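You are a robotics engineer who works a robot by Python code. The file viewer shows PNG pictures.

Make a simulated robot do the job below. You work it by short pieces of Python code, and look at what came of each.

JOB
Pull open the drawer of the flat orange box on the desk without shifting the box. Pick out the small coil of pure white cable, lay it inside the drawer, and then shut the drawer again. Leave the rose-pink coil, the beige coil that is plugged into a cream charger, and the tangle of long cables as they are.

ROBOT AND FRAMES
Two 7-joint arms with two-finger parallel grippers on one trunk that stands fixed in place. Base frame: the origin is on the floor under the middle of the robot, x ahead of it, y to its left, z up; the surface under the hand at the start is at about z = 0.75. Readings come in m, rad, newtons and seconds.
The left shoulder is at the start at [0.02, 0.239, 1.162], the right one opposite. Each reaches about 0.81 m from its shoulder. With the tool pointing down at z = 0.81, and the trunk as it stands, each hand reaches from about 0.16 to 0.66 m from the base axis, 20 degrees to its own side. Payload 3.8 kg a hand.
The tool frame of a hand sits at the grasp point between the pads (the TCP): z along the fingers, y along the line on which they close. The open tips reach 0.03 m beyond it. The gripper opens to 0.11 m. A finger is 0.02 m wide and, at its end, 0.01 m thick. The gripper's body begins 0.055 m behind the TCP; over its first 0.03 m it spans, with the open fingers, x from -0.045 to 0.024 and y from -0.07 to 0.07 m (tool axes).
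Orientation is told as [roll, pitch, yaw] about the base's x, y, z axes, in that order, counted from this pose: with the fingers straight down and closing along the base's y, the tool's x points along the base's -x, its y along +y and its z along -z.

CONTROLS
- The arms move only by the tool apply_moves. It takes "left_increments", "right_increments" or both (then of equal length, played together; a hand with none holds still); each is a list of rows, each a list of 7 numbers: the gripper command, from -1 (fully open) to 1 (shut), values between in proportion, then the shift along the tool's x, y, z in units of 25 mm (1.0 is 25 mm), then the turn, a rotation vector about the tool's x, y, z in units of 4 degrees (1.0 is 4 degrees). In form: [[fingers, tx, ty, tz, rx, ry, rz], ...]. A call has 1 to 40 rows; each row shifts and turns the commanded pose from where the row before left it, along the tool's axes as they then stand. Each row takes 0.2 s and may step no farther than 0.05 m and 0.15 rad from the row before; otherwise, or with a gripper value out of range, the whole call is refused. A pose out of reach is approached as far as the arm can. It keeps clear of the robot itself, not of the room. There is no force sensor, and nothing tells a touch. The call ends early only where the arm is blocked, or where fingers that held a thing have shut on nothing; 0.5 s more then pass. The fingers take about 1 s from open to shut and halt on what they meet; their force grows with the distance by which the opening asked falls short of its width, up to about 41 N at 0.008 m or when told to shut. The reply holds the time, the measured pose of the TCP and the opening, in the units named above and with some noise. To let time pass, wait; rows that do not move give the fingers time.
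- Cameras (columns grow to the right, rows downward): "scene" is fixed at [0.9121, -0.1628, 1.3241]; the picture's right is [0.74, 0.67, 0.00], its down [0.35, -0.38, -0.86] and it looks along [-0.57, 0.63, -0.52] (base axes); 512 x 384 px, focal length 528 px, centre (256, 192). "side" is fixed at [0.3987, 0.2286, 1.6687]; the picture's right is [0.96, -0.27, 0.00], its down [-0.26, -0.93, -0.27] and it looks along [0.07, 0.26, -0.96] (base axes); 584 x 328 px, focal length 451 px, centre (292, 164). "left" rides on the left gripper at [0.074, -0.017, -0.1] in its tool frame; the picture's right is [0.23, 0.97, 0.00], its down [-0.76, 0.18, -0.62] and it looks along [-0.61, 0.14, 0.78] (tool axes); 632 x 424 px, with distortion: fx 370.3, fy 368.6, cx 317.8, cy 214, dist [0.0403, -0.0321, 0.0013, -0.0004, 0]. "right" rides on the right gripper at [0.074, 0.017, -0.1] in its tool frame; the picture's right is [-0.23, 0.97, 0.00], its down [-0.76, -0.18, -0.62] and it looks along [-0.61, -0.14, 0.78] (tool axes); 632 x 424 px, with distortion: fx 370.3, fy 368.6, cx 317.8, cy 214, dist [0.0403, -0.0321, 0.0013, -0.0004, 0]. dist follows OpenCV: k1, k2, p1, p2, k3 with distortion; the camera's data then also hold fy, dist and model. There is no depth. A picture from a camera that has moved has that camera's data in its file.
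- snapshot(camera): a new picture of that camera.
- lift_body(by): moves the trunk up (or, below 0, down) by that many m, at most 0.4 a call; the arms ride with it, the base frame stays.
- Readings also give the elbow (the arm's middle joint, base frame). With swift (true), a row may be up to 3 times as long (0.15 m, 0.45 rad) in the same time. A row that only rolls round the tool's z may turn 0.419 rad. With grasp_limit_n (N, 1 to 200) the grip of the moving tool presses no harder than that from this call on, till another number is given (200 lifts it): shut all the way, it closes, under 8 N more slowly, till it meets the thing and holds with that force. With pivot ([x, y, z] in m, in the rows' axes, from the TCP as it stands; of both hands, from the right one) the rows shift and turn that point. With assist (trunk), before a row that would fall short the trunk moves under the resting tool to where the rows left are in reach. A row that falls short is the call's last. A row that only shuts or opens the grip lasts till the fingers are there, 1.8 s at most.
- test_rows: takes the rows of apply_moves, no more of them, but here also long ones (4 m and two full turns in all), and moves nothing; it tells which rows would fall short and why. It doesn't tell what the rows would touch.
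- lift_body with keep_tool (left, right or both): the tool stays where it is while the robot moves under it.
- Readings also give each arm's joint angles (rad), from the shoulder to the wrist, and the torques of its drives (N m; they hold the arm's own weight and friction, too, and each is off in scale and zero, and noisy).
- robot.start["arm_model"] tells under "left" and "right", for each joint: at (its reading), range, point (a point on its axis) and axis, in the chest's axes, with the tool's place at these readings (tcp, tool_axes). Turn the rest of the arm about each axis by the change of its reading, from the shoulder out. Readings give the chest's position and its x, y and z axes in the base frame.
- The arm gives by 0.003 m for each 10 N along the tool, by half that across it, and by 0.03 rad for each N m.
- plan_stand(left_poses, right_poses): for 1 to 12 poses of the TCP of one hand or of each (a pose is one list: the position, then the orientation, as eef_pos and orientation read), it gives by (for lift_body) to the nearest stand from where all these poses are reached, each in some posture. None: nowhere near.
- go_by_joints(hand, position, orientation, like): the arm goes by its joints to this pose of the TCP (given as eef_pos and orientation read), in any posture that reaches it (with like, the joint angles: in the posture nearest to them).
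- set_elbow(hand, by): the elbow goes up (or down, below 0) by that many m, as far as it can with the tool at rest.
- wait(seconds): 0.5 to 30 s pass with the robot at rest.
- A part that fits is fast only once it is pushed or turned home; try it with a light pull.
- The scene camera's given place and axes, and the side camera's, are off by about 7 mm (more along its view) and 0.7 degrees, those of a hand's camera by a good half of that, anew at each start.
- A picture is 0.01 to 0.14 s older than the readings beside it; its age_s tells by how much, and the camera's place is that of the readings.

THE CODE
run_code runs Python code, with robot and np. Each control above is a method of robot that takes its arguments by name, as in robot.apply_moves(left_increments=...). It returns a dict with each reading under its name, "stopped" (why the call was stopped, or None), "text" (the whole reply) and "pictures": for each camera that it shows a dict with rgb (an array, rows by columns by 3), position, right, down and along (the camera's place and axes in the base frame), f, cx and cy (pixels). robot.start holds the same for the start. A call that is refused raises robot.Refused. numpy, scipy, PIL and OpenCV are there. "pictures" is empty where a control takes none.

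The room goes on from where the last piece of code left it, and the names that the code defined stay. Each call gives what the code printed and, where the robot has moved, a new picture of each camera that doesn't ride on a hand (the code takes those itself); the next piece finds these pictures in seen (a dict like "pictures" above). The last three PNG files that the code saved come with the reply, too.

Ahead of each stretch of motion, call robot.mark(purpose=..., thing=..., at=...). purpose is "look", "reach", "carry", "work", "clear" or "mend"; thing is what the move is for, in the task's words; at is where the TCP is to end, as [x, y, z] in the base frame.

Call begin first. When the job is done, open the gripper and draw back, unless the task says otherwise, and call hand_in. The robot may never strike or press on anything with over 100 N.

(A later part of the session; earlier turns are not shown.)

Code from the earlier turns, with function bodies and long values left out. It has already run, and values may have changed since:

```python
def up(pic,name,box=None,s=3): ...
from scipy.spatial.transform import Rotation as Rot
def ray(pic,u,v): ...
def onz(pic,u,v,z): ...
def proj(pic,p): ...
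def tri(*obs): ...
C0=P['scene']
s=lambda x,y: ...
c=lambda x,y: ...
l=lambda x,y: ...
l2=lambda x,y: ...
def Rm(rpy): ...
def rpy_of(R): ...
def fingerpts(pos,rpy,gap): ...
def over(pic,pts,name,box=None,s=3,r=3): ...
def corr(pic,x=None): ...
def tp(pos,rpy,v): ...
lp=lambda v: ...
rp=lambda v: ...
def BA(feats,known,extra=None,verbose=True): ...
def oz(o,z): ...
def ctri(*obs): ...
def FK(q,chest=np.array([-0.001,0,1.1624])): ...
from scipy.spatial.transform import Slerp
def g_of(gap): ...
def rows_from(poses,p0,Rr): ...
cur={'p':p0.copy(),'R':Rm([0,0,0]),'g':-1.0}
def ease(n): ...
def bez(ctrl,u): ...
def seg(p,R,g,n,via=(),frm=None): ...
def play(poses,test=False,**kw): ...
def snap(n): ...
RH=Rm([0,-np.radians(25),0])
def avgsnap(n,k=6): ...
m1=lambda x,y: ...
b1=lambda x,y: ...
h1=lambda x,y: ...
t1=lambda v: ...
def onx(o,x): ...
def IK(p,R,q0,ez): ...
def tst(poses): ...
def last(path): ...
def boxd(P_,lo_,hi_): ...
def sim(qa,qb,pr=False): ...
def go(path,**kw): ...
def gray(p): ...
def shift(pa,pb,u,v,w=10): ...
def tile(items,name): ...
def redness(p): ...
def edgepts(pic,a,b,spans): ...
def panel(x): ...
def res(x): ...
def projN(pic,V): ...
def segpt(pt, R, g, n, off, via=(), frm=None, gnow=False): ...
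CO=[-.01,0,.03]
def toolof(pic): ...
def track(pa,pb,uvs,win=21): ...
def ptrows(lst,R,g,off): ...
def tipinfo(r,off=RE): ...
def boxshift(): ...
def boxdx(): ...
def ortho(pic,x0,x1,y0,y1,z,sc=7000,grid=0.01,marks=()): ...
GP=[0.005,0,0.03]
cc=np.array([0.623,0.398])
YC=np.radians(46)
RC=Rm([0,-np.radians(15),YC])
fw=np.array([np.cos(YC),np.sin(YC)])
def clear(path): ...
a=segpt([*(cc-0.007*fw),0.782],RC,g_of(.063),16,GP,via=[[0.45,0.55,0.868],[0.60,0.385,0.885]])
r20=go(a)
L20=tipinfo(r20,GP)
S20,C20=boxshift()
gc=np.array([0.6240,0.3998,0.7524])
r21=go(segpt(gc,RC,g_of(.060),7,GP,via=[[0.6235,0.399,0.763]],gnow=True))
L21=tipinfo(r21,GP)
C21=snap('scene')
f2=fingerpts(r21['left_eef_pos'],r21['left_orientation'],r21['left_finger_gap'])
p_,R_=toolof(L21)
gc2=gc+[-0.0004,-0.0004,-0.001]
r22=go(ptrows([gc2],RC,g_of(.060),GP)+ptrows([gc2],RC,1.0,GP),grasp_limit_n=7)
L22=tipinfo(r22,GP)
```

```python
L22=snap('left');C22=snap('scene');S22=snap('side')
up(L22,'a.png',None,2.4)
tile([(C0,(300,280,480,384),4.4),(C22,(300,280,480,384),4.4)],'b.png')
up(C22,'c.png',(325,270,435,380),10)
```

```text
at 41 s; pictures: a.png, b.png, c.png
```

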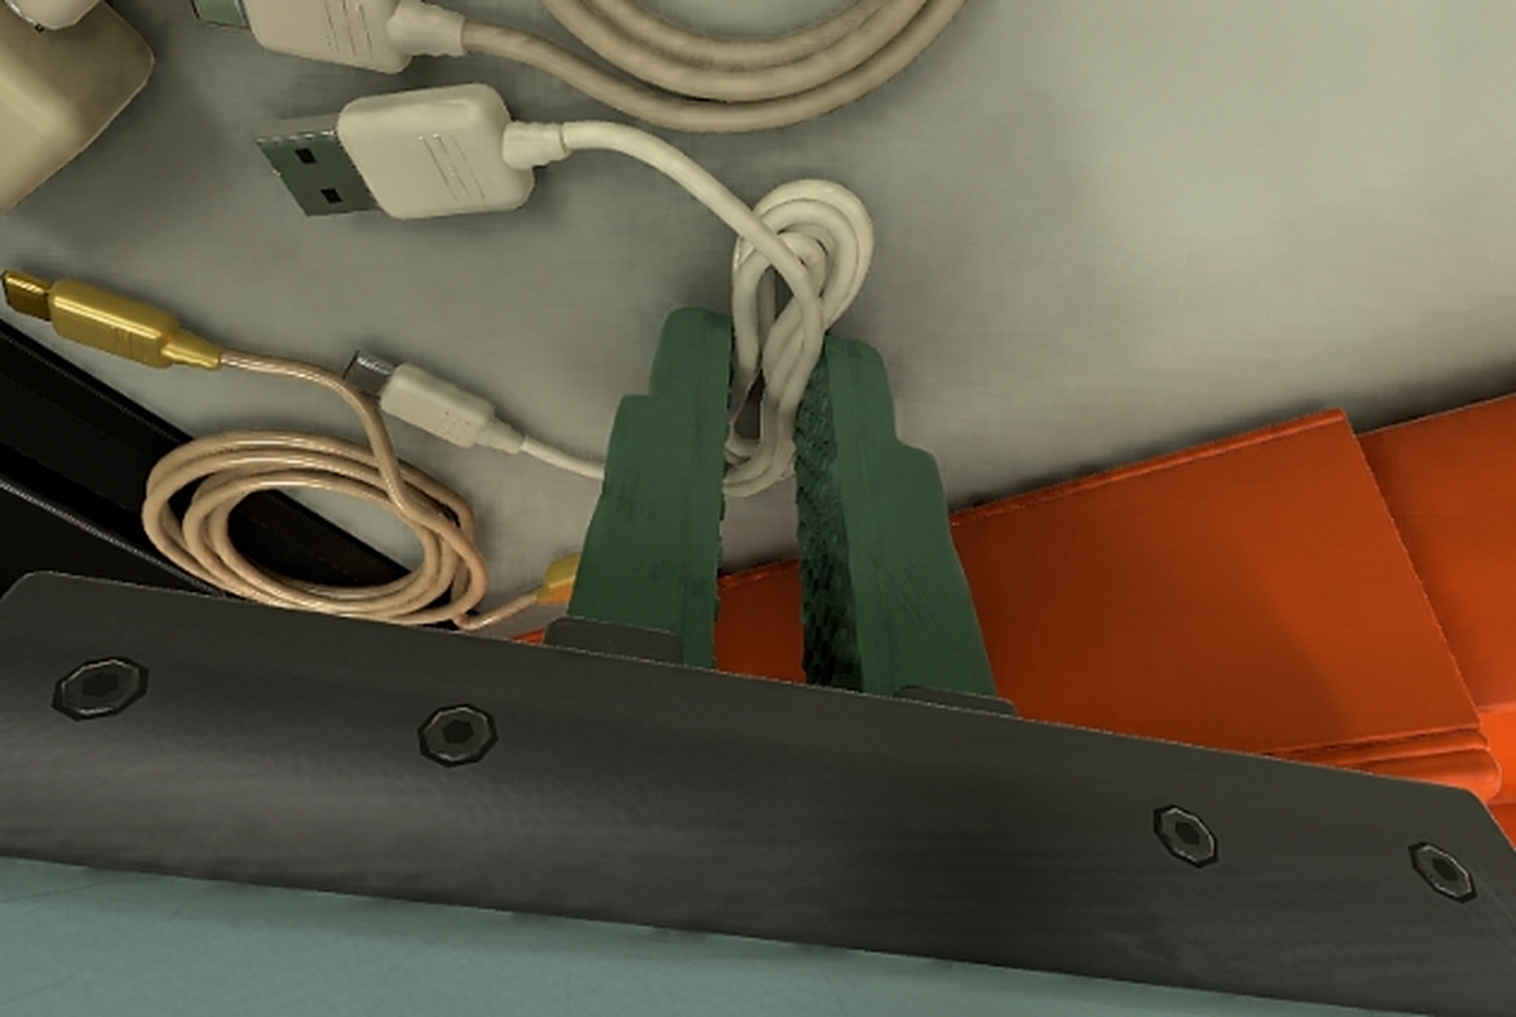

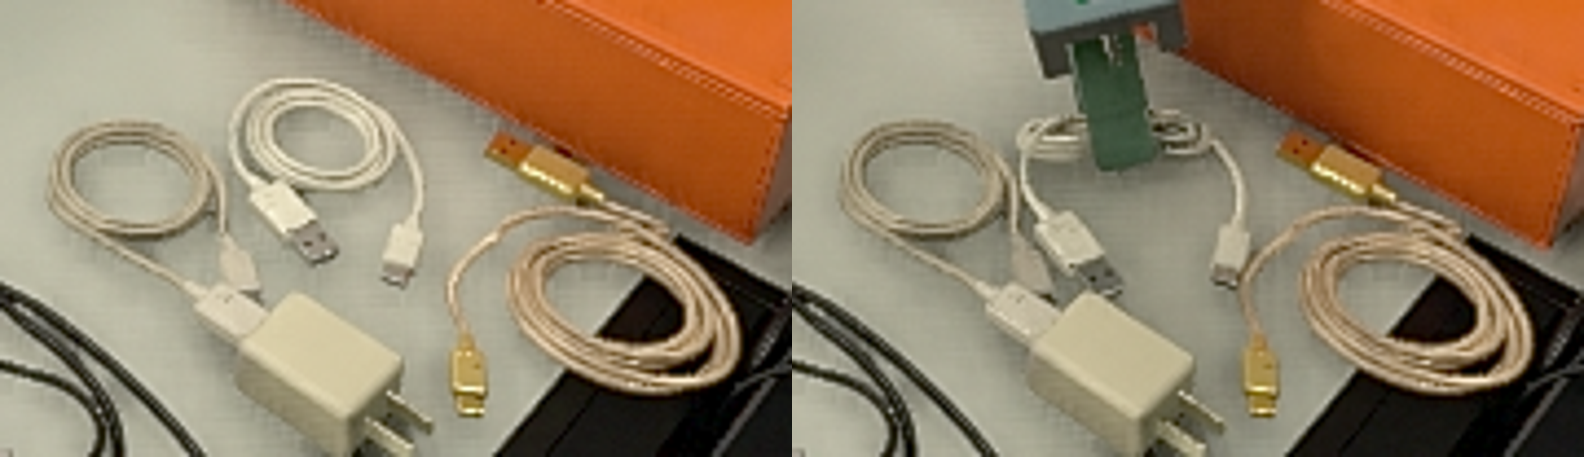

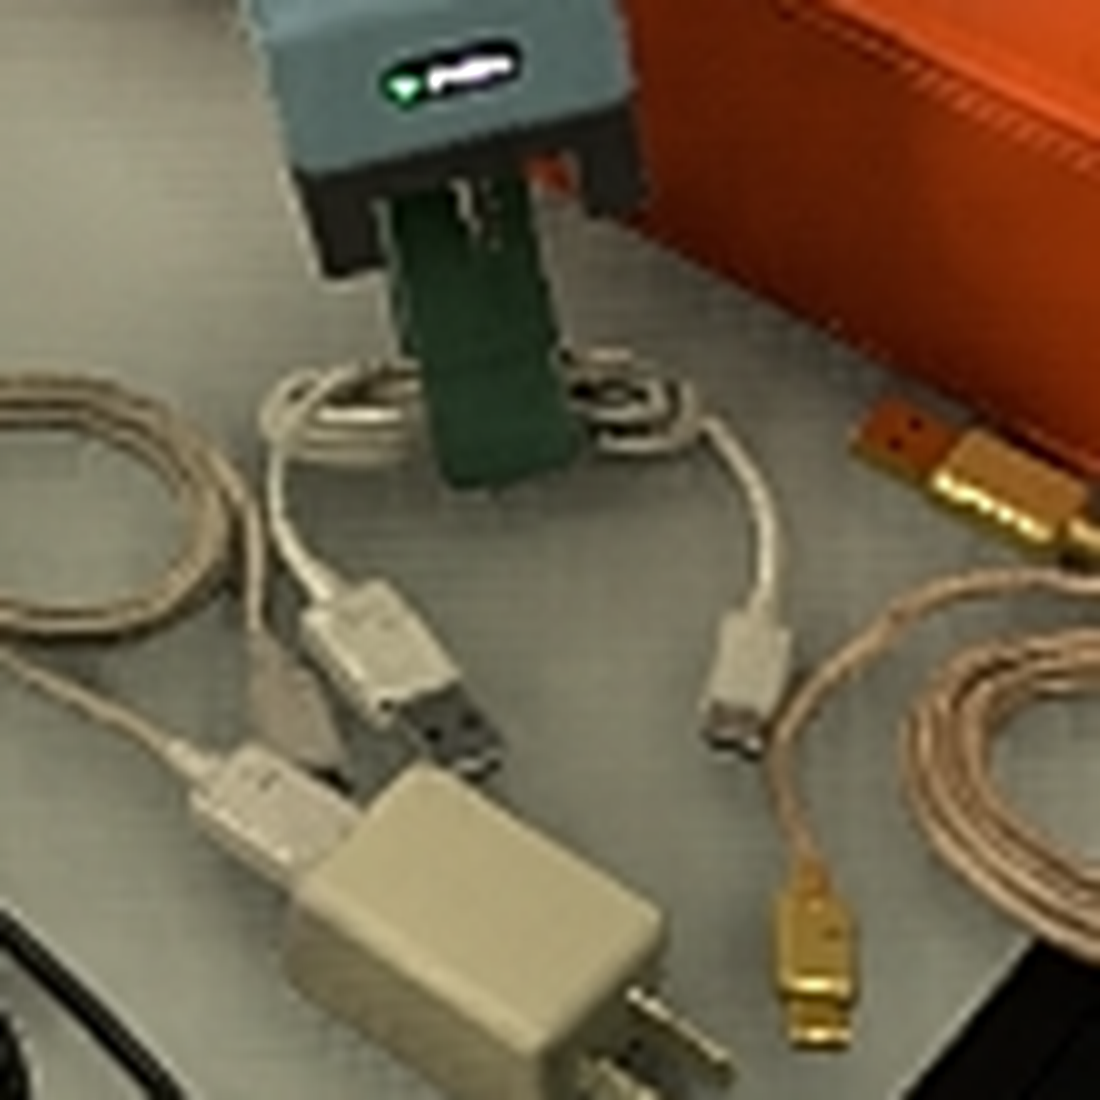

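```python
robot.mark(purpose='carry',thing='small coil of pure white cable, into the drawer',at=[0.475,0.57,0.79])
r23=go(segpt([0.612,0.404,0.797],RC,1.0,7,GP,via=[[0.619,0.402,0.765]]))
L23=tipinfo(r23,GP);up(L23,'a.png',None,2.4)
C23=snap('scene');up(C23,'b.png',(300,230,440,370),8)
```

```text
stopped None t 43.1 pos [0.6089, 0.4024, 0.8289] cmd [0.61   0.4019 0.8273] ori [-0.003, -0.264, 0.802] [ 0.     -0.2618  0.8029] gap 0.01
 q [0.934, 0.435, -0.482, 0.86, 0.445, -1.491, 0.843] tau [11.46, 5.48, 2.44, 4.15, -0.12, 0.09, -0.03] elbow [0.2724, 0.3644, 1.005] chest [-0.0005, 0.0001, 1.1615] []
tip read [0.6111 0.4045 0.7986] cam [0.6125 0.4038 0.7975]
at 43 s; pictures: scene, side, a.png, b.png
```

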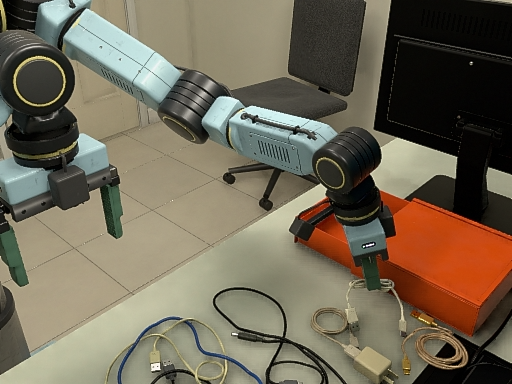

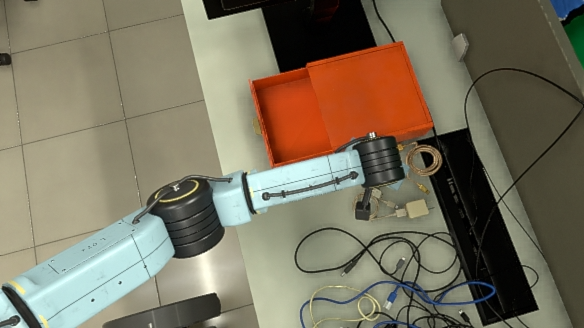

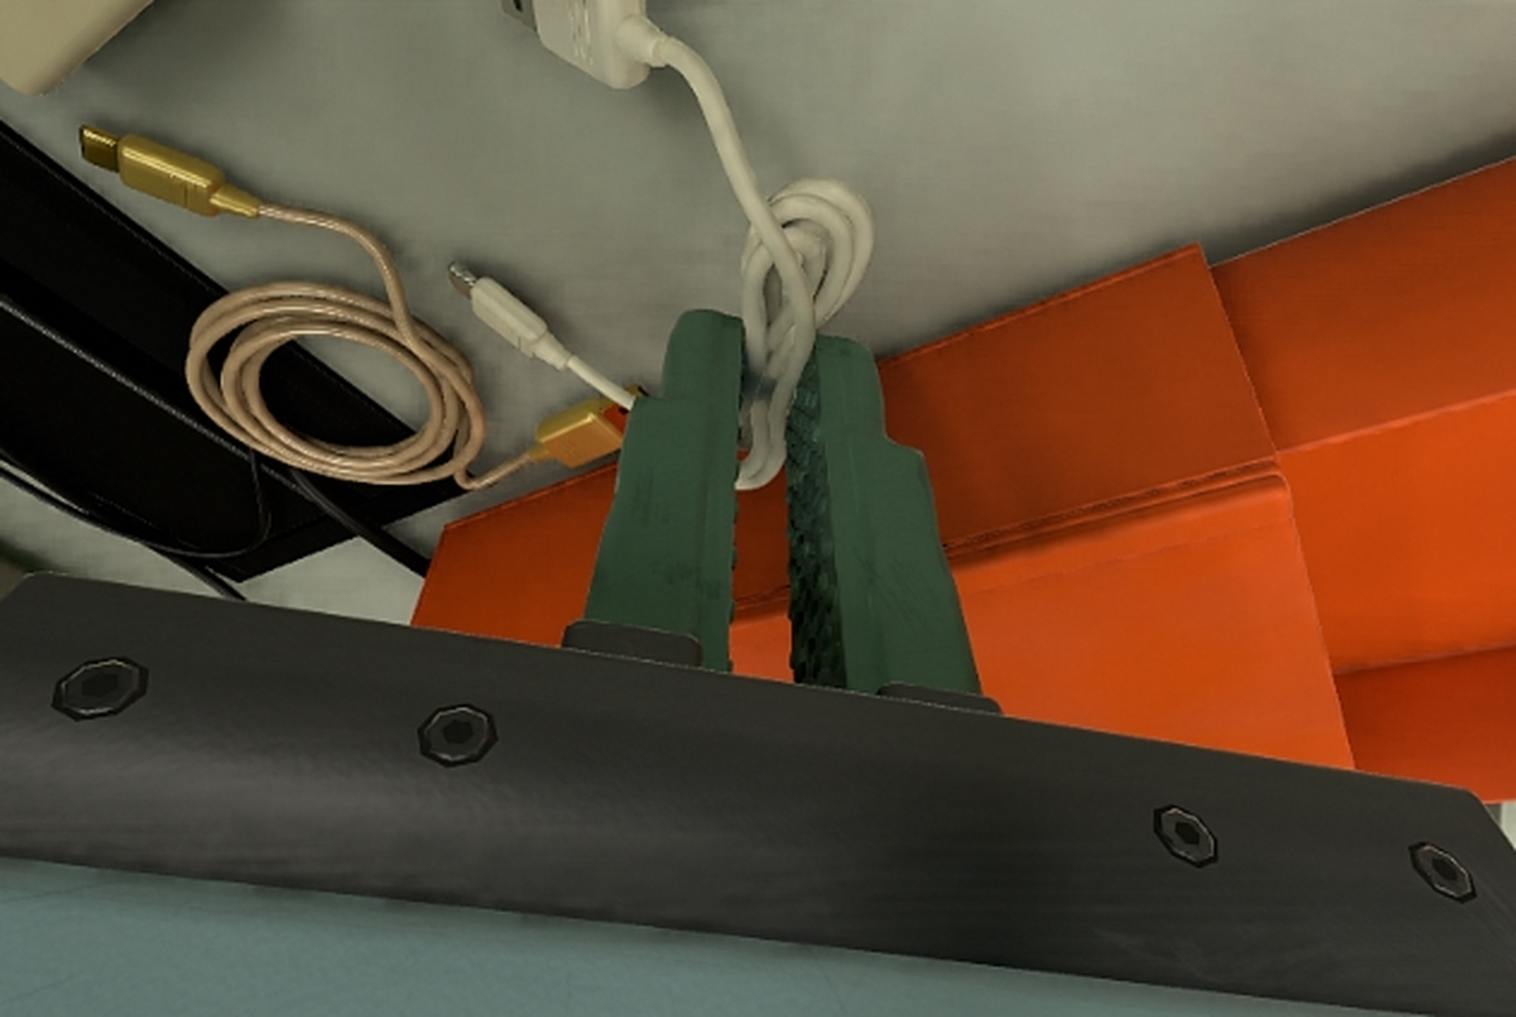

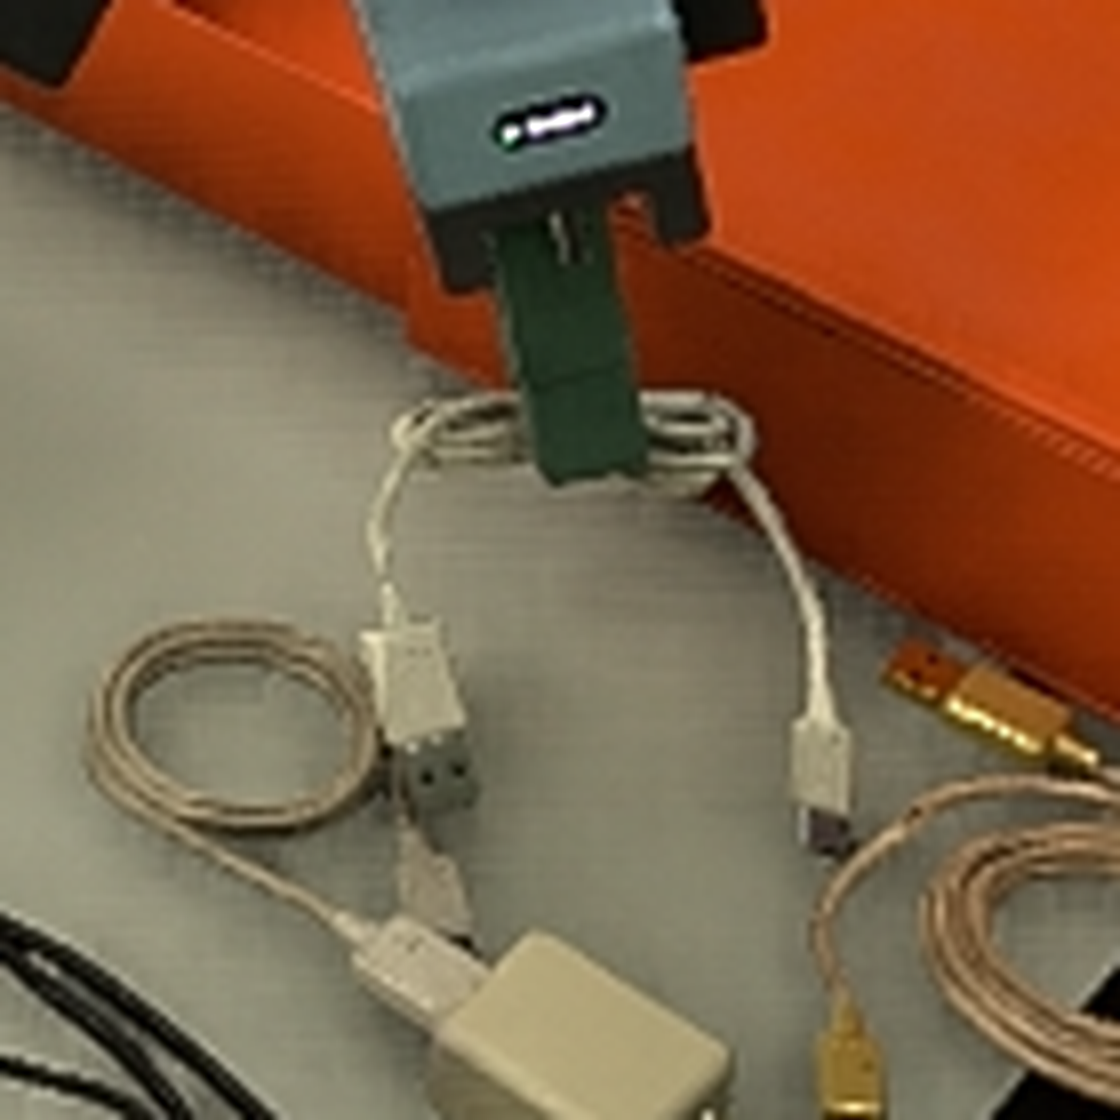

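```python
RD=Rm([0,-np.radians(15),np.radians(68)])
a=segpt([0.474,0.548,0.888],RD,1.0,16,GP,via=[[0.622,0.404,0.915],[0.56,0.41,0.915],[0.48,0.51,0.905]])
print(clear(a)[:,:3])
r24=go(a)
L24=tipinfo(r24,GP);up(L24,'a.png',None,2)
C24=snap('scene');up(C24,'b.png',(270,130,430,290),7)
S24=snap('side');up(S24,'c.png',(220,40,380,200),7)
```

```text
[[0.6124 0.404  0.8022]
 [0.6129 0.4041 0.816 ]
 [0.6122 0.4046 0.8349]
 [0.6085 0.4061 0.8551]
 [0.6008 0.4096 0.8735]
 [0.5886 0.4163 0.8881]
 [0.5724 0.427  0.898 ]
 [0.5534 0.4417 0.9034]
 [0.5335 0.4599 0.905 ]
 [0.5148 0.48   0.9039]
 [0.499  0.4998 0.9011]
 [0.4872 0.5174 0.8975]
 [0.4797 0.5313 0.8939]
 [0.4758 0.5408 0.8908]
 [0.4743 0.5462 0.8888]
 [0.474  0.548  0.888 ]]
stopped None t 46.6 pos [0.4721, 0.5469, 0.918] cmd [0.4729 0.5453 0.9183] ori [0.001, -0.259, 1.183] [ 0.     -0.2618  1.1868] gap 0.0098
 q [0.634, 0.843, -0.168, 1.412, 0.6, -1.862, 1.087] tau [7.93, 13.46, 3.24, 3.18, -0.23, 0.21, -0.04] elbow [0.1741, 0.4761, 1.0037] chest [-0.0005, 0.0002, 1.1614] []
tip read [0.4732 0.5495 0.8877] cam [0.474  0.5494 0.8877]
at 47 s; pictures: scene, side, a.png, b.png, c.png
```

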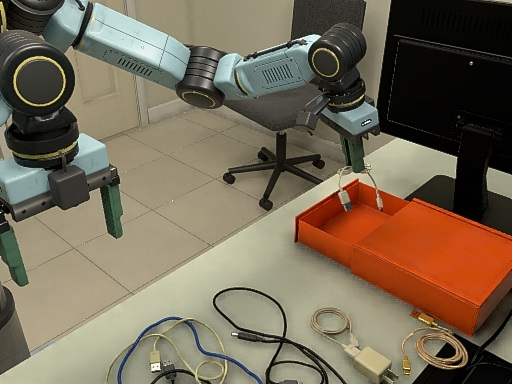

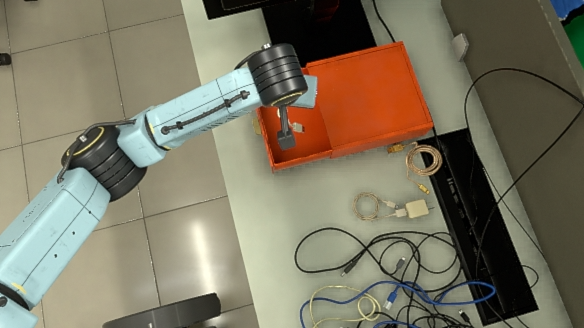

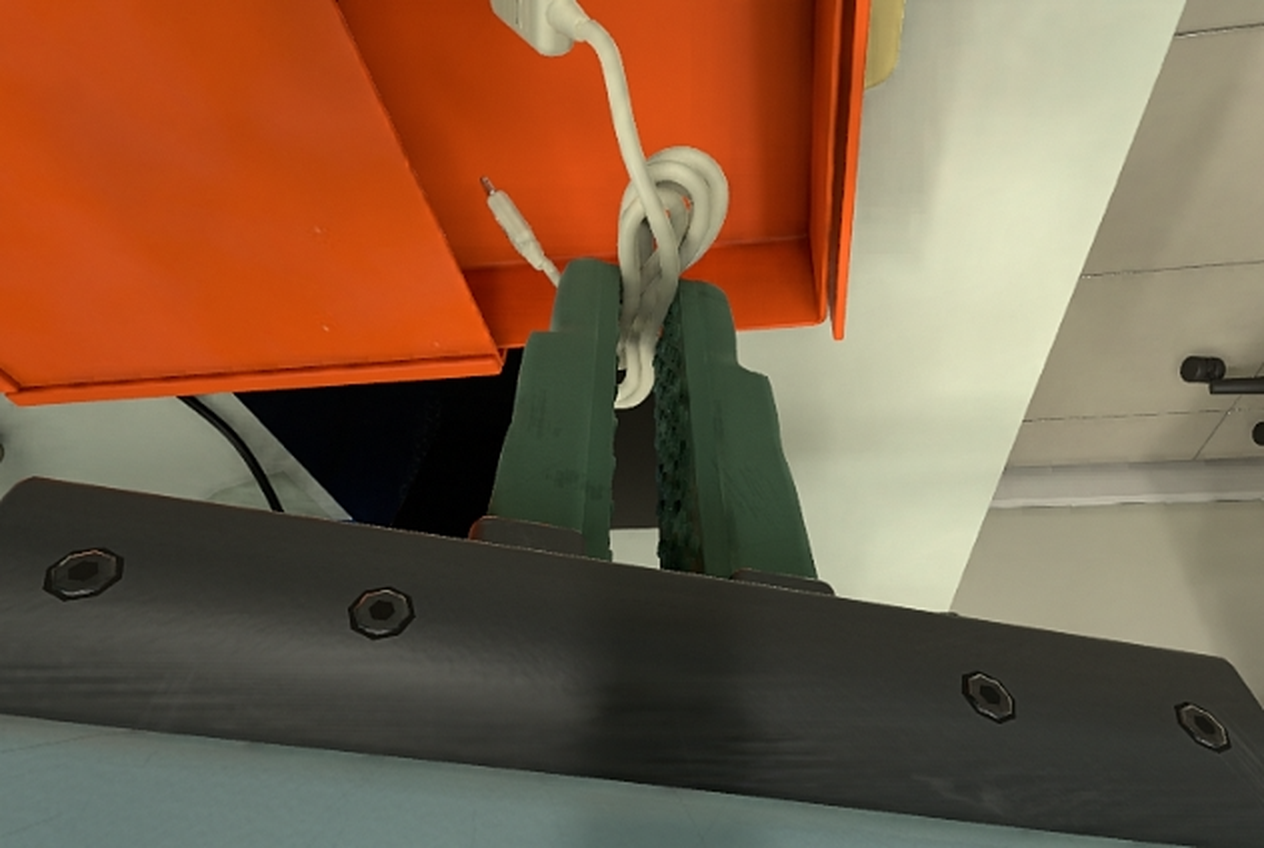

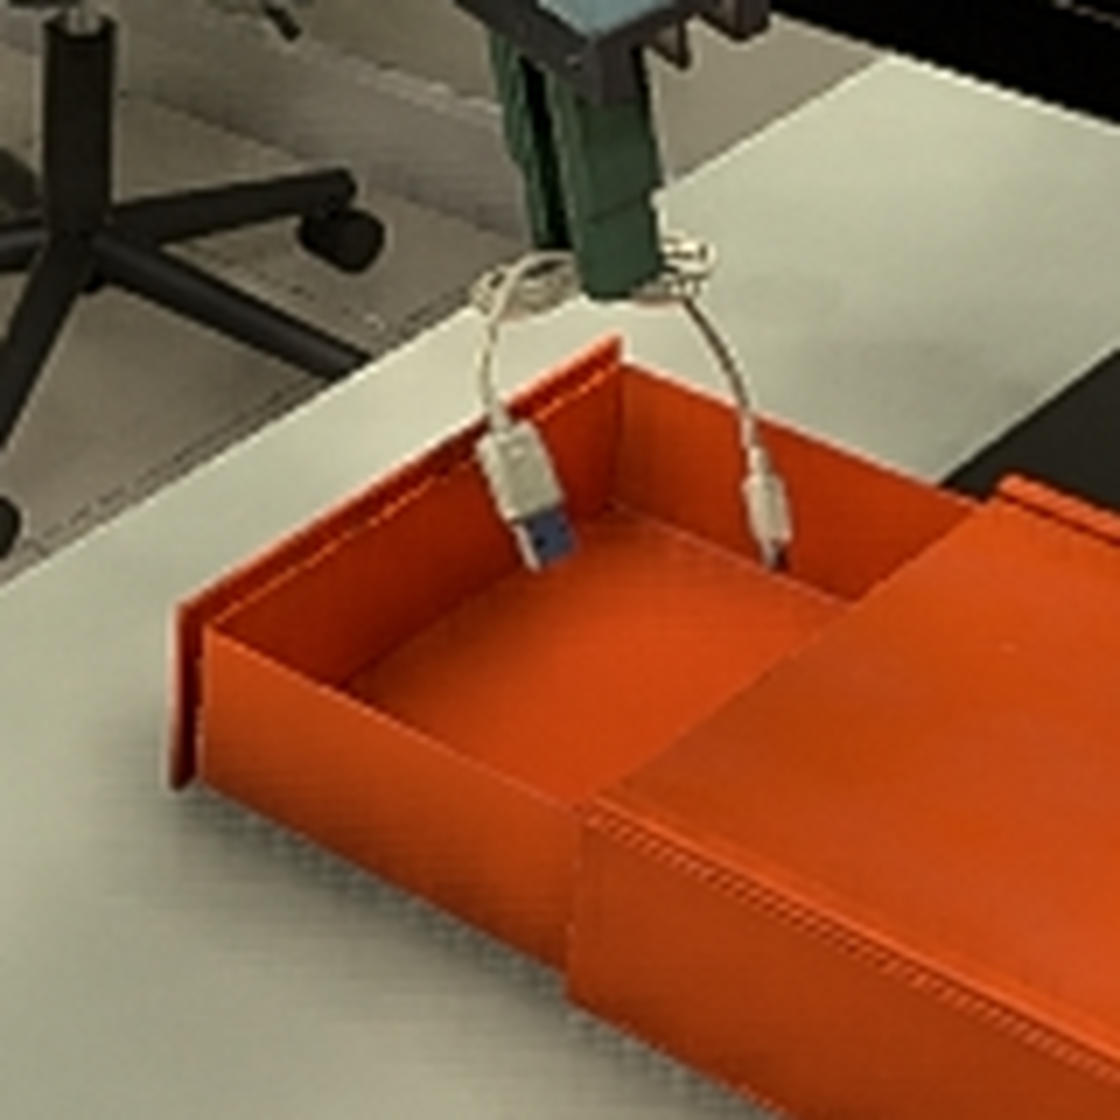

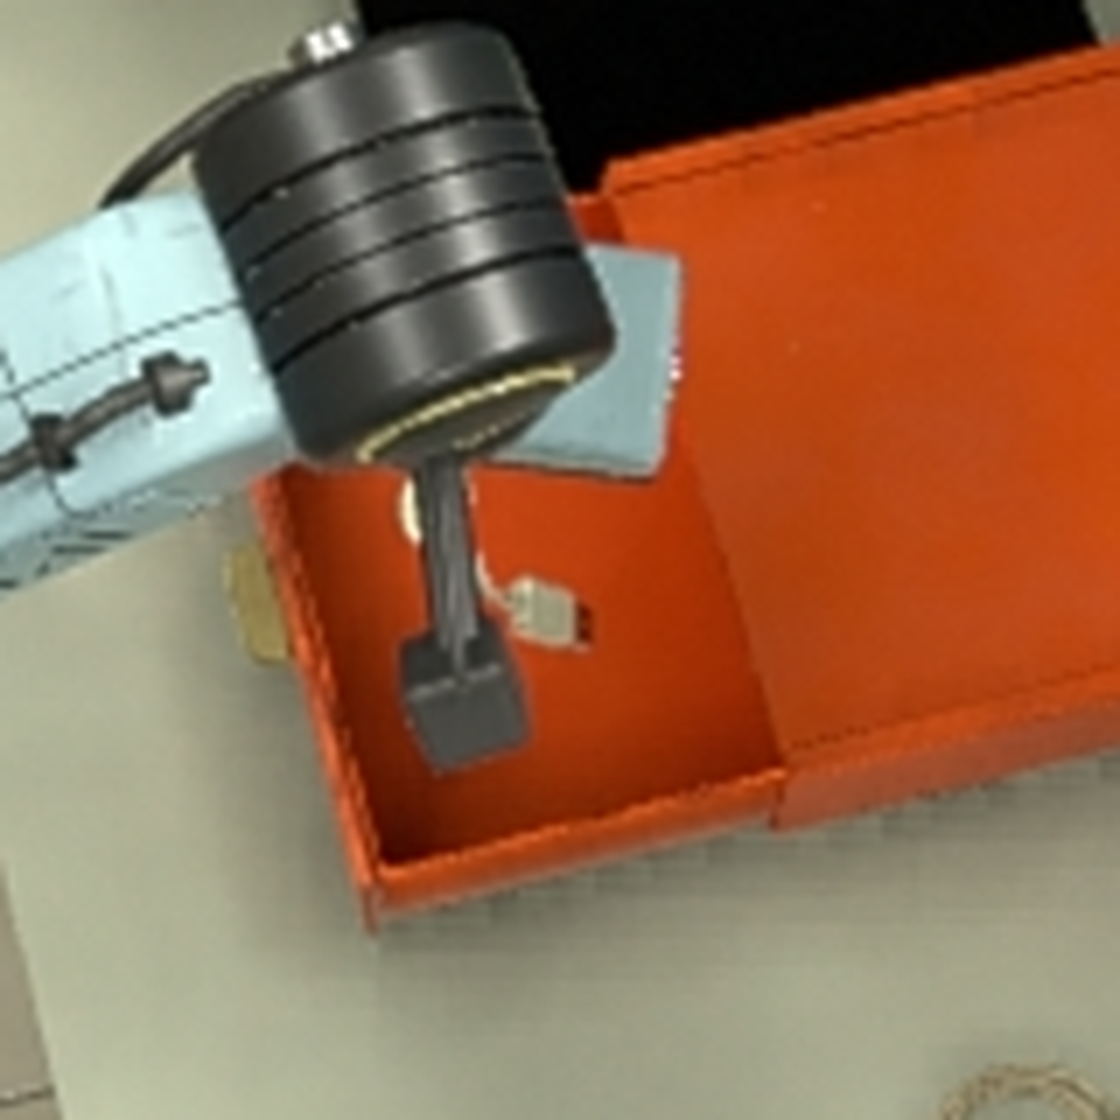

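```python
c24=lambda x,y:(C24,270+x/7,130+y/7);s24=lambda x,y:(S24,220+x/7,40+y/7);l24=lambda x,y:(L24,x/2,y/2)
print('usb tip',ctri(c24(555,563),s24(590,628)))
print('micro tip',ctri(c24(778,568),l24(484,178)))
print('floor corner',ctri(c24(612,508),l24(808,238)),'wall top',ctri(c24(624,362),l24(824,321)),'panel',ctri(c24(619,338),l24(839,339)),'lid',ctri(c24(1003,478),l24(501,370)))
print('near wall',oz(c24(213,625),.802),oz(c24(580,812),.802))
```

```text
usb tip (array([0.5012, 0.5028, 0.835 ]), [0.0002, 0.0002])
micro tip (array([0.5273, 0.5671, 0.8144]), [0.0001, 0.0001])
floor corner (array([0.4324, 0.6453, 0.7576]), [0.0014, 0.0014]) wall top (array([0.4314, 0.6432, 0.8065]), [0.0003, 0.0003]) panel (array([0.4265, 0.6478, 0.8109]), [0.0007, 0.0007]) lid (array([0.5483, 0.6451, 0.8155]), [0.0007, 0.0007])
near wall [0.4262 0.4638 0.802 ] [0.5405 0.4603 0.802 ]
at 47 s; pictures: none, as the robot has not moved
```

```python
a=segpt([0.4895,0.553,0.7645],RD,1.0,13,GP,via=[[0.474,0.548,0.835],[0.510,0.548,0.835]])
print(clear(a))
r25=go(a)
L25=tipinfo(r25,GP);up(L25,'a.png',None,2)
C25=snap('scene');up(C25,'b.png',(270,150,430,290),7)
S25=snap('side');up(S25,'c.png',(220,40,380,200),7)
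print(clear([(cur['p'],RD,g_of(.06))]))
```

```text
[[0.474  0.548  0.8854 0.0938 0.0814 0.1117 0.1142]
 [0.4744 0.548  0.8785 0.0882 0.0755 0.1068 0.1091]
 [0.4757 0.548  0.8691 0.0803 0.0682 0.1005 0.1024]
 [0.4784 0.5481 0.8588 0.0712 0.0616 0.0942 0.0957]
 [0.4824 0.5482 0.8484 0.0615 0.0572 0.0887 0.0894]
 [0.4871 0.5484 0.8381 0.0518 0.0554 0.0843 0.084 ]
 [0.4915 0.5489 0.8274 0.043  0.0555 0.081  0.0792]
 [0.4947 0.5495 0.8157 0.0369 0.0567 0.0791 0.0752]
 [0.4958 0.5503 0.8029 0.0355 0.0537 0.0751 0.0726]
 [0.4949 0.5512 0.7895 0.0352 0.0508 0.0683 0.0716]
 [0.4928 0.5521 0.7772 0.0373 0.0445 0.0573 0.0707]
 [0.4905 0.5528 0.768  0.0307 0.0364 0.0496 0.0701]
 [0.4895 0.553  0.7645 0.0275 0.0335 0.0468 0.0672]]
stopped None t 50.1 pos [0.4887, 0.5503, 0.7946] cmd [0.4884 0.5503 0.7948] ori [0.001, -0.26, 1.181] [-0.     -0.2618  1.1868] gap 0.0098
 q [0.574, 0.74, -0.251, 1.141, 0.529, -1.536, 1.061] tau [8.68, 12.69, 3.09, 3.24, -0.34, 0.27, -0.02] elbow [0.1757, 0.4495, 0.9734] chest [-0.0006, -0.0004, 1.16] []
tip read [0.4898 0.553  0.7643] cam [0.4909 0.5528 0.7645]
[[0.4895 0.553  0.7645 0.0127 0.0132 0.0468 0.0586]]
at 50 s; pictures: scene, side, a.png, b.png, c.png
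```

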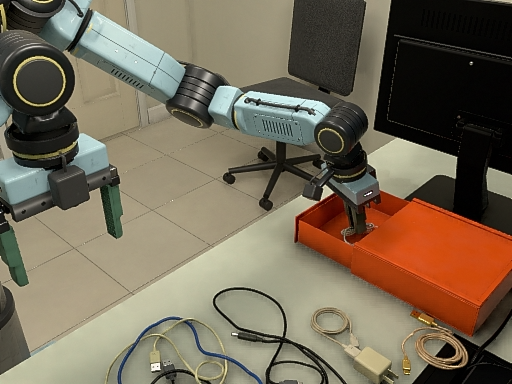

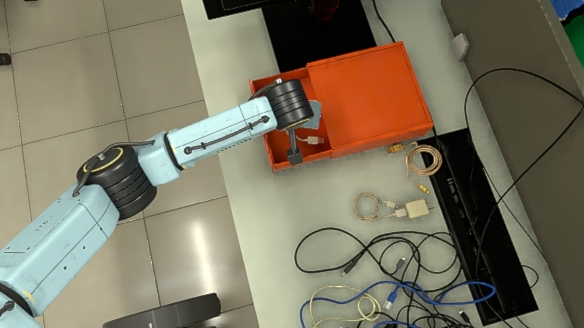

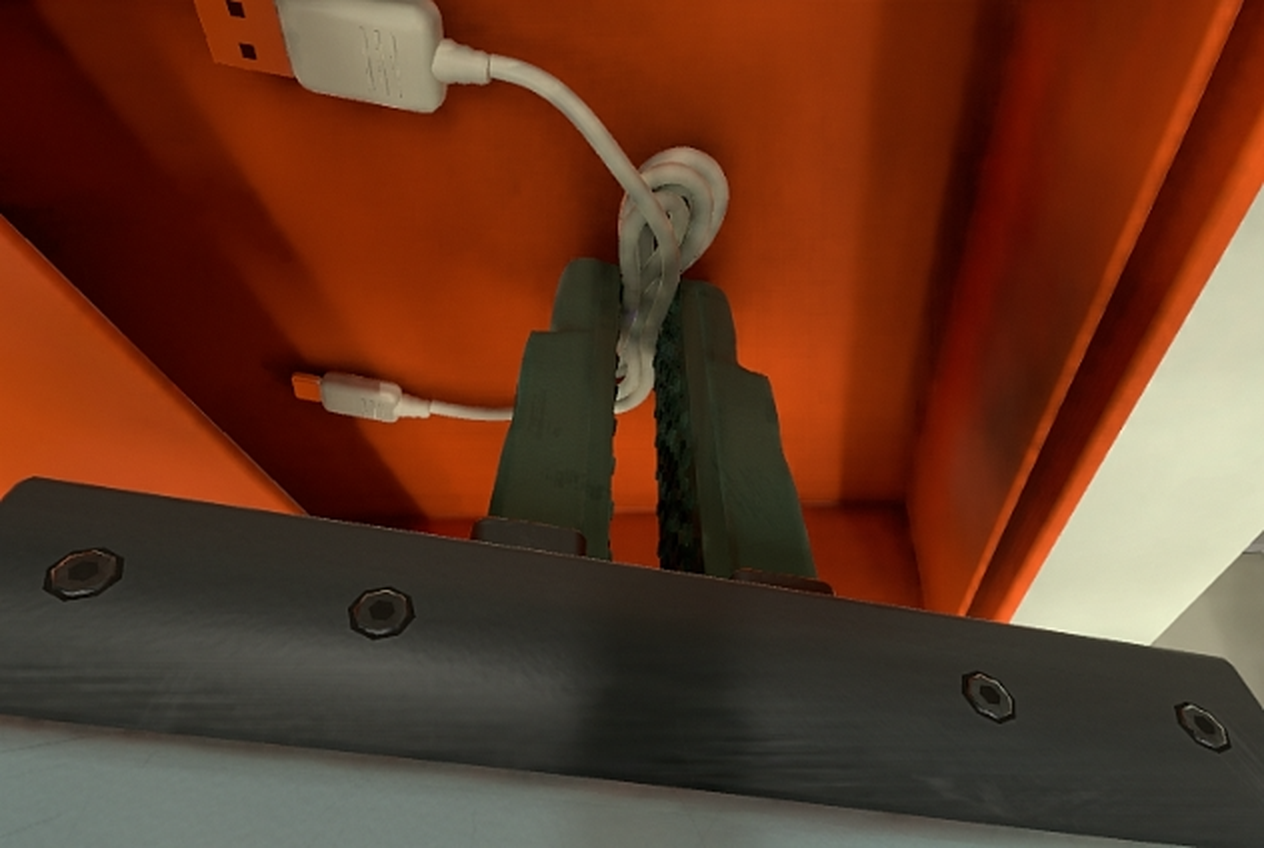

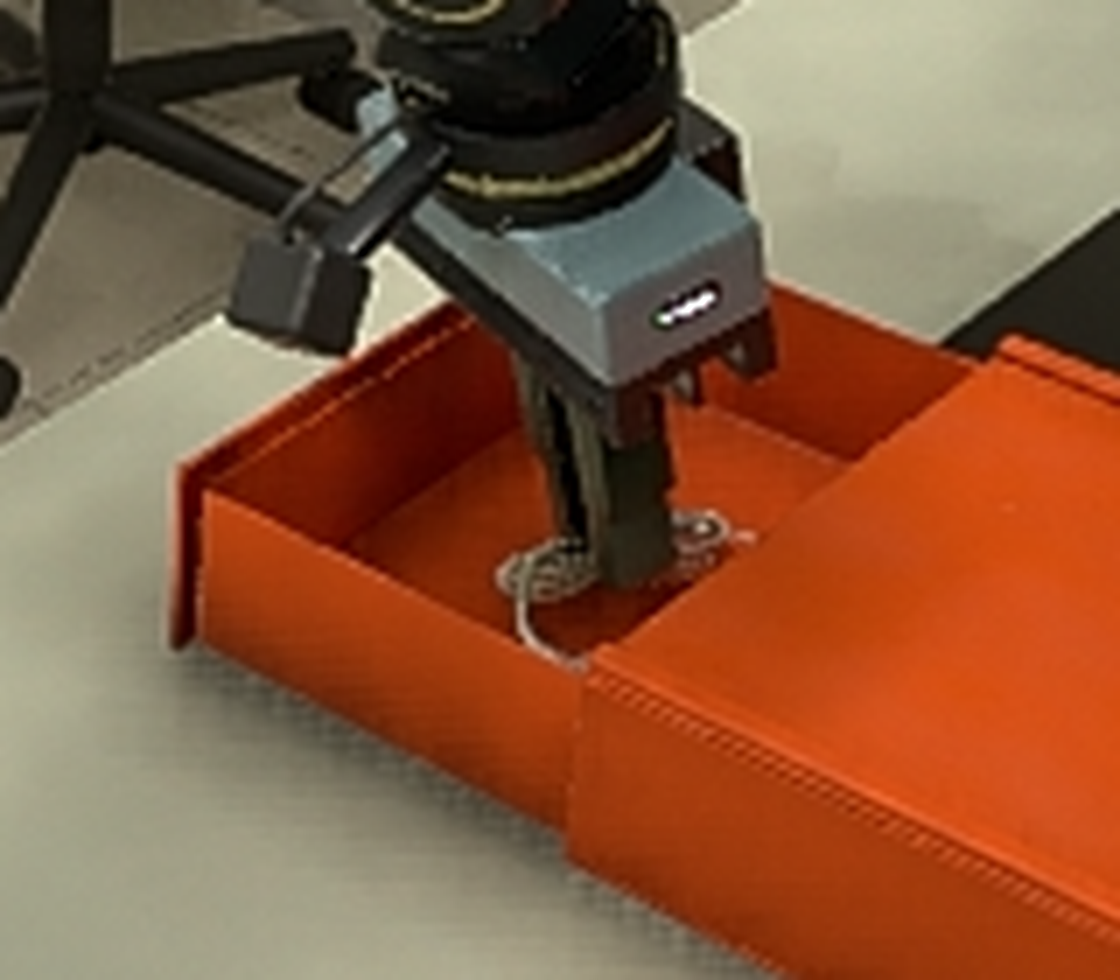

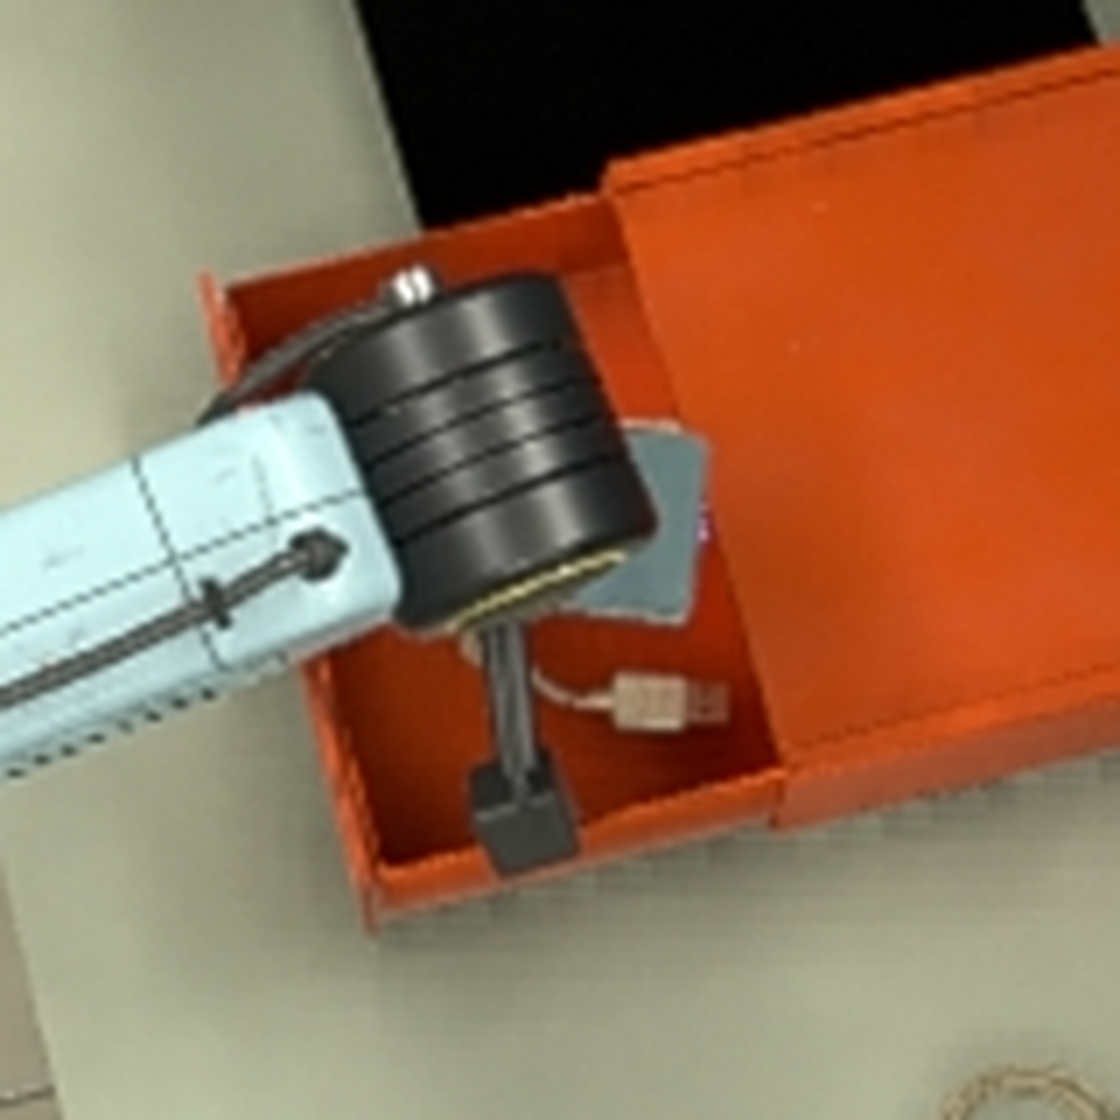

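```python
robot.mark(purpose='clear',thing='small coil of pure white cable: let it go in the drawer',at=(np.array([0.48,0.553,0.84])-RD@GP).tolist())
pl=np.array([0.4895,0.553,0.7615])-RD@GP
a=[(pl+[0,0,.001],RD,1.0)]+[(pl+[0,0,dz],RD,g_of(g_)) for g_,dz in((.016,0),(.027,-.0002),(.038,0),(.049,.0005),(.060,.001))]
r26=go(a)
L26=tipinfo(r26,GP);up(L26,'a.png',None,2)
```

```text
stopped None t 51.6 pos [0.4873, 0.5509, 0.7939] cmd [0.4884 0.5503 0.7928] ori [-0.001, -0.26, 1.181] [-0.     -0.2618  1.1868] gap 0.0606
 q [0.569, 0.742, -0.25, 1.145, 0.529, -1.532, 1.061] tau [7.93, 13.31, 3.23, 3.33, -0.19, 0.06, 0.0] elbow [0.1758, 0.4519, 0.9731] chest [-0.0006, -0.0003, 1.16] []
tip read [0.4884 0.5536 0.7636] cam [0.4894 0.5545 0.7632]
at 52 s; pictures: scene, side, a.png
```

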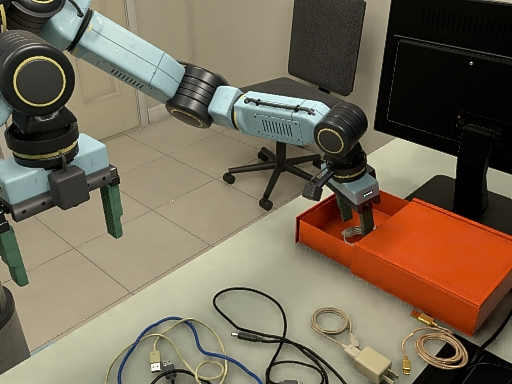

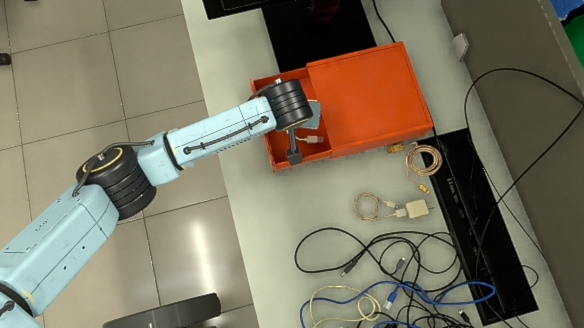

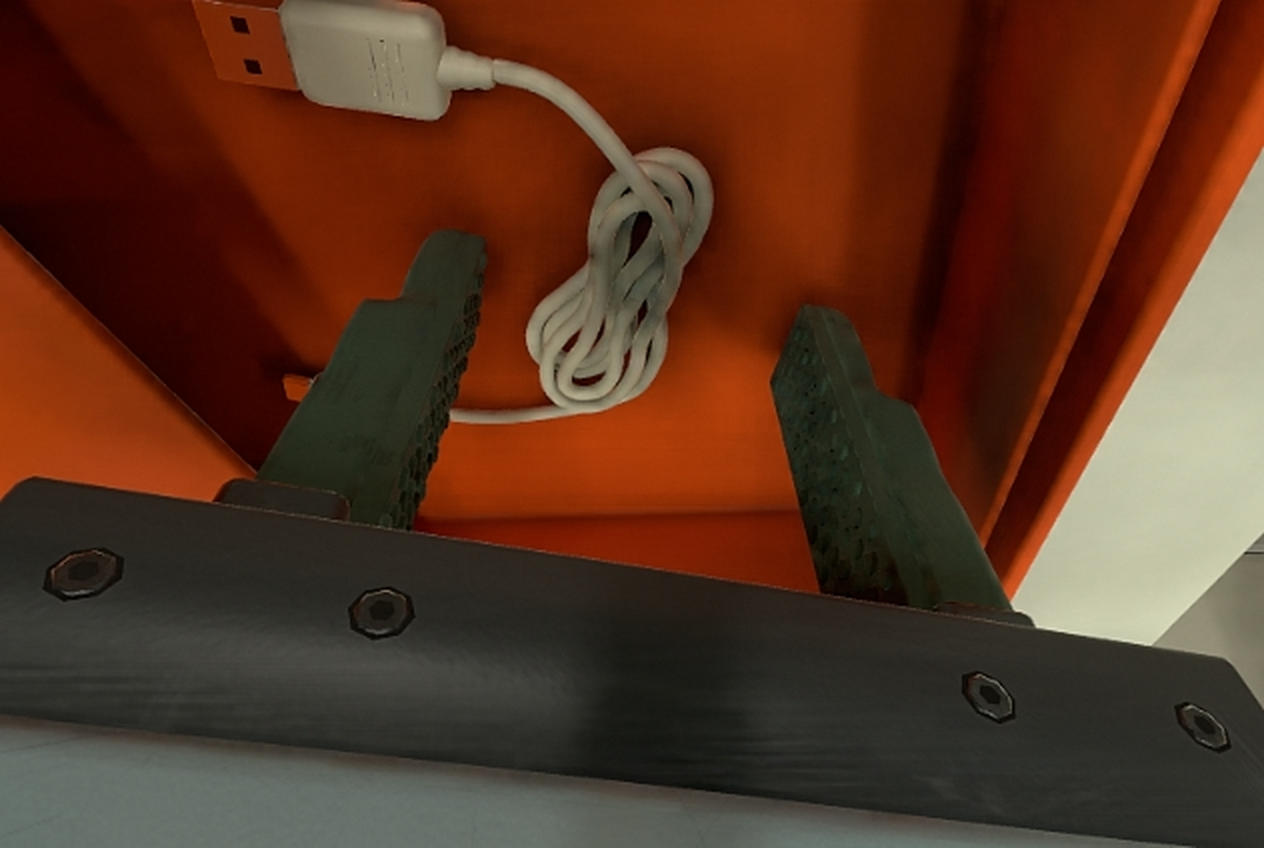

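```python
gq=g_of(.060)
st0=cur['p']+cur['R']@CO;end=np.array([0.411,0.553,0.789])
ctrl=[st0,st0+[-0.001,0,0.125],[0.42,0.553,0.875],[0.385,0.553,0.86],end]
sl=Slerp([0,1],Rot.from_matrix([RD,RH]));a=[]
for u in ease(20):
    w=np.clip((u-0.10)/0.85,0,1);R=sl(w).as_matrix();a.append((bez(ctrl,u)-R@CO,R,gq))
cl=clear(a);print(cl);print(np.abs(np.linalg.norm(np.array(rows_from(a,cur['p'],cur['R']))[:,4:],axis=1)).max()*4)
b=segpt([0.540,0.552,0.789],RH,gq,14,CO,frm=last(a));print(tst(a+b))
if cl[:,3:].min()>0.009:
    robot.mark(purpose='reach',thing='front of the drawer, to shut it',at=(end-RH@CO).tolist())
    r27=go(a)
    L27=tipinfo(r27,CO);up(L27,'a.png',None,2)
    S27,C27=boxshift();up(C27,'b.png',(260,150,430,290),7);up(S27,'c.png',(220,40,380,200),7)
```

```text
[[0.4894 0.553  0.7661 0.0128 0.0133 0.0481 0.0586]
 [0.4891 0.5529 0.7758 0.0131 0.017  0.0565 0.0586]
 [0.4877 0.5527 0.7899 0.0147 0.0158 0.0635 0.0589]
 [0.4848 0.5523 0.8059 0.0187 0.0189 0.0672 0.0595]
 [0.4789 0.5519 0.8218 0.0273 0.0167 0.0691 0.0616]
 [0.4705 0.5513 0.8359 0.0425 0.024  0.0711 0.0666]
 [0.46   0.5506 0.847  0.0586 0.0339 0.0739 0.0721]
 [0.4479 0.5499 0.8545 0.0741 0.0413 0.076  0.0763]
 [0.4351 0.5492 0.8582 0.0885 0.0462 0.0763 0.0784]
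 [0.4225 0.5488 0.8581 0.1014 0.0472 0.0744 0.0787]
 [0.4111 0.5487 0.8548 0.1127 0.0429 0.0706 0.0774]
 [0.4018 0.5489 0.8488 0.122  0.038  0.066  0.0743]
 [0.3951 0.5494 0.8405 0.1291 0.0345 0.0626 0.0698]
 [0.3911 0.5502 0.8306 0.1341 0.0278 0.0605 0.0641]
 [0.3897 0.5511 0.8199 0.1373 0.0207 0.0574 0.0583]
 [0.3904 0.552  0.8089 0.139  0.0166 0.0541 0.0533]
 [0.3924 0.5528 0.7987 0.1394 0.0164 0.0527 0.0502]
 [0.3948 0.553  0.7904 0.1376 0.0146 0.0521 0.0492]
 [0.3967 0.553  0.7847 0.1357 0.0127 0.0516 0.0487]
 [0.3974 0.553  0.7827 0.135  0.012  0.0514 0.0485]]
6.036616617459468
every row is in reach
stopped None t 55.9 pos [0.3873, 0.5539, 0.8118] cmd [0.3893 0.553  0.812 ] ori [-0.002, -0.438, -0.004] [ 0.     -0.4363 -0.    ] gap 0.0606
 q [-0.23, 1.028, 0.223, 1.658, 1.063, -1.14, -0.047] tau [3.01, 18.08, 5.08, 2.63, -0.05, 0.65, -0.04] elbow [0.0081, 0.5144, 0.9974] chest [-0.0006, -0.0003, 1.1602] []
tip read [0.4091 0.5538 0.7889] cam [0.41   0.554  0.7902]
scene mm [[1.8, -1.6], [2.4, -0.3], [-0.9, -0.3]]
side mm [[0.7, -1.5], [0.7, -2.3], [3.3, -0.4]]
at 56 s; pictures: scene, side, a.png, b.png, c.png
```

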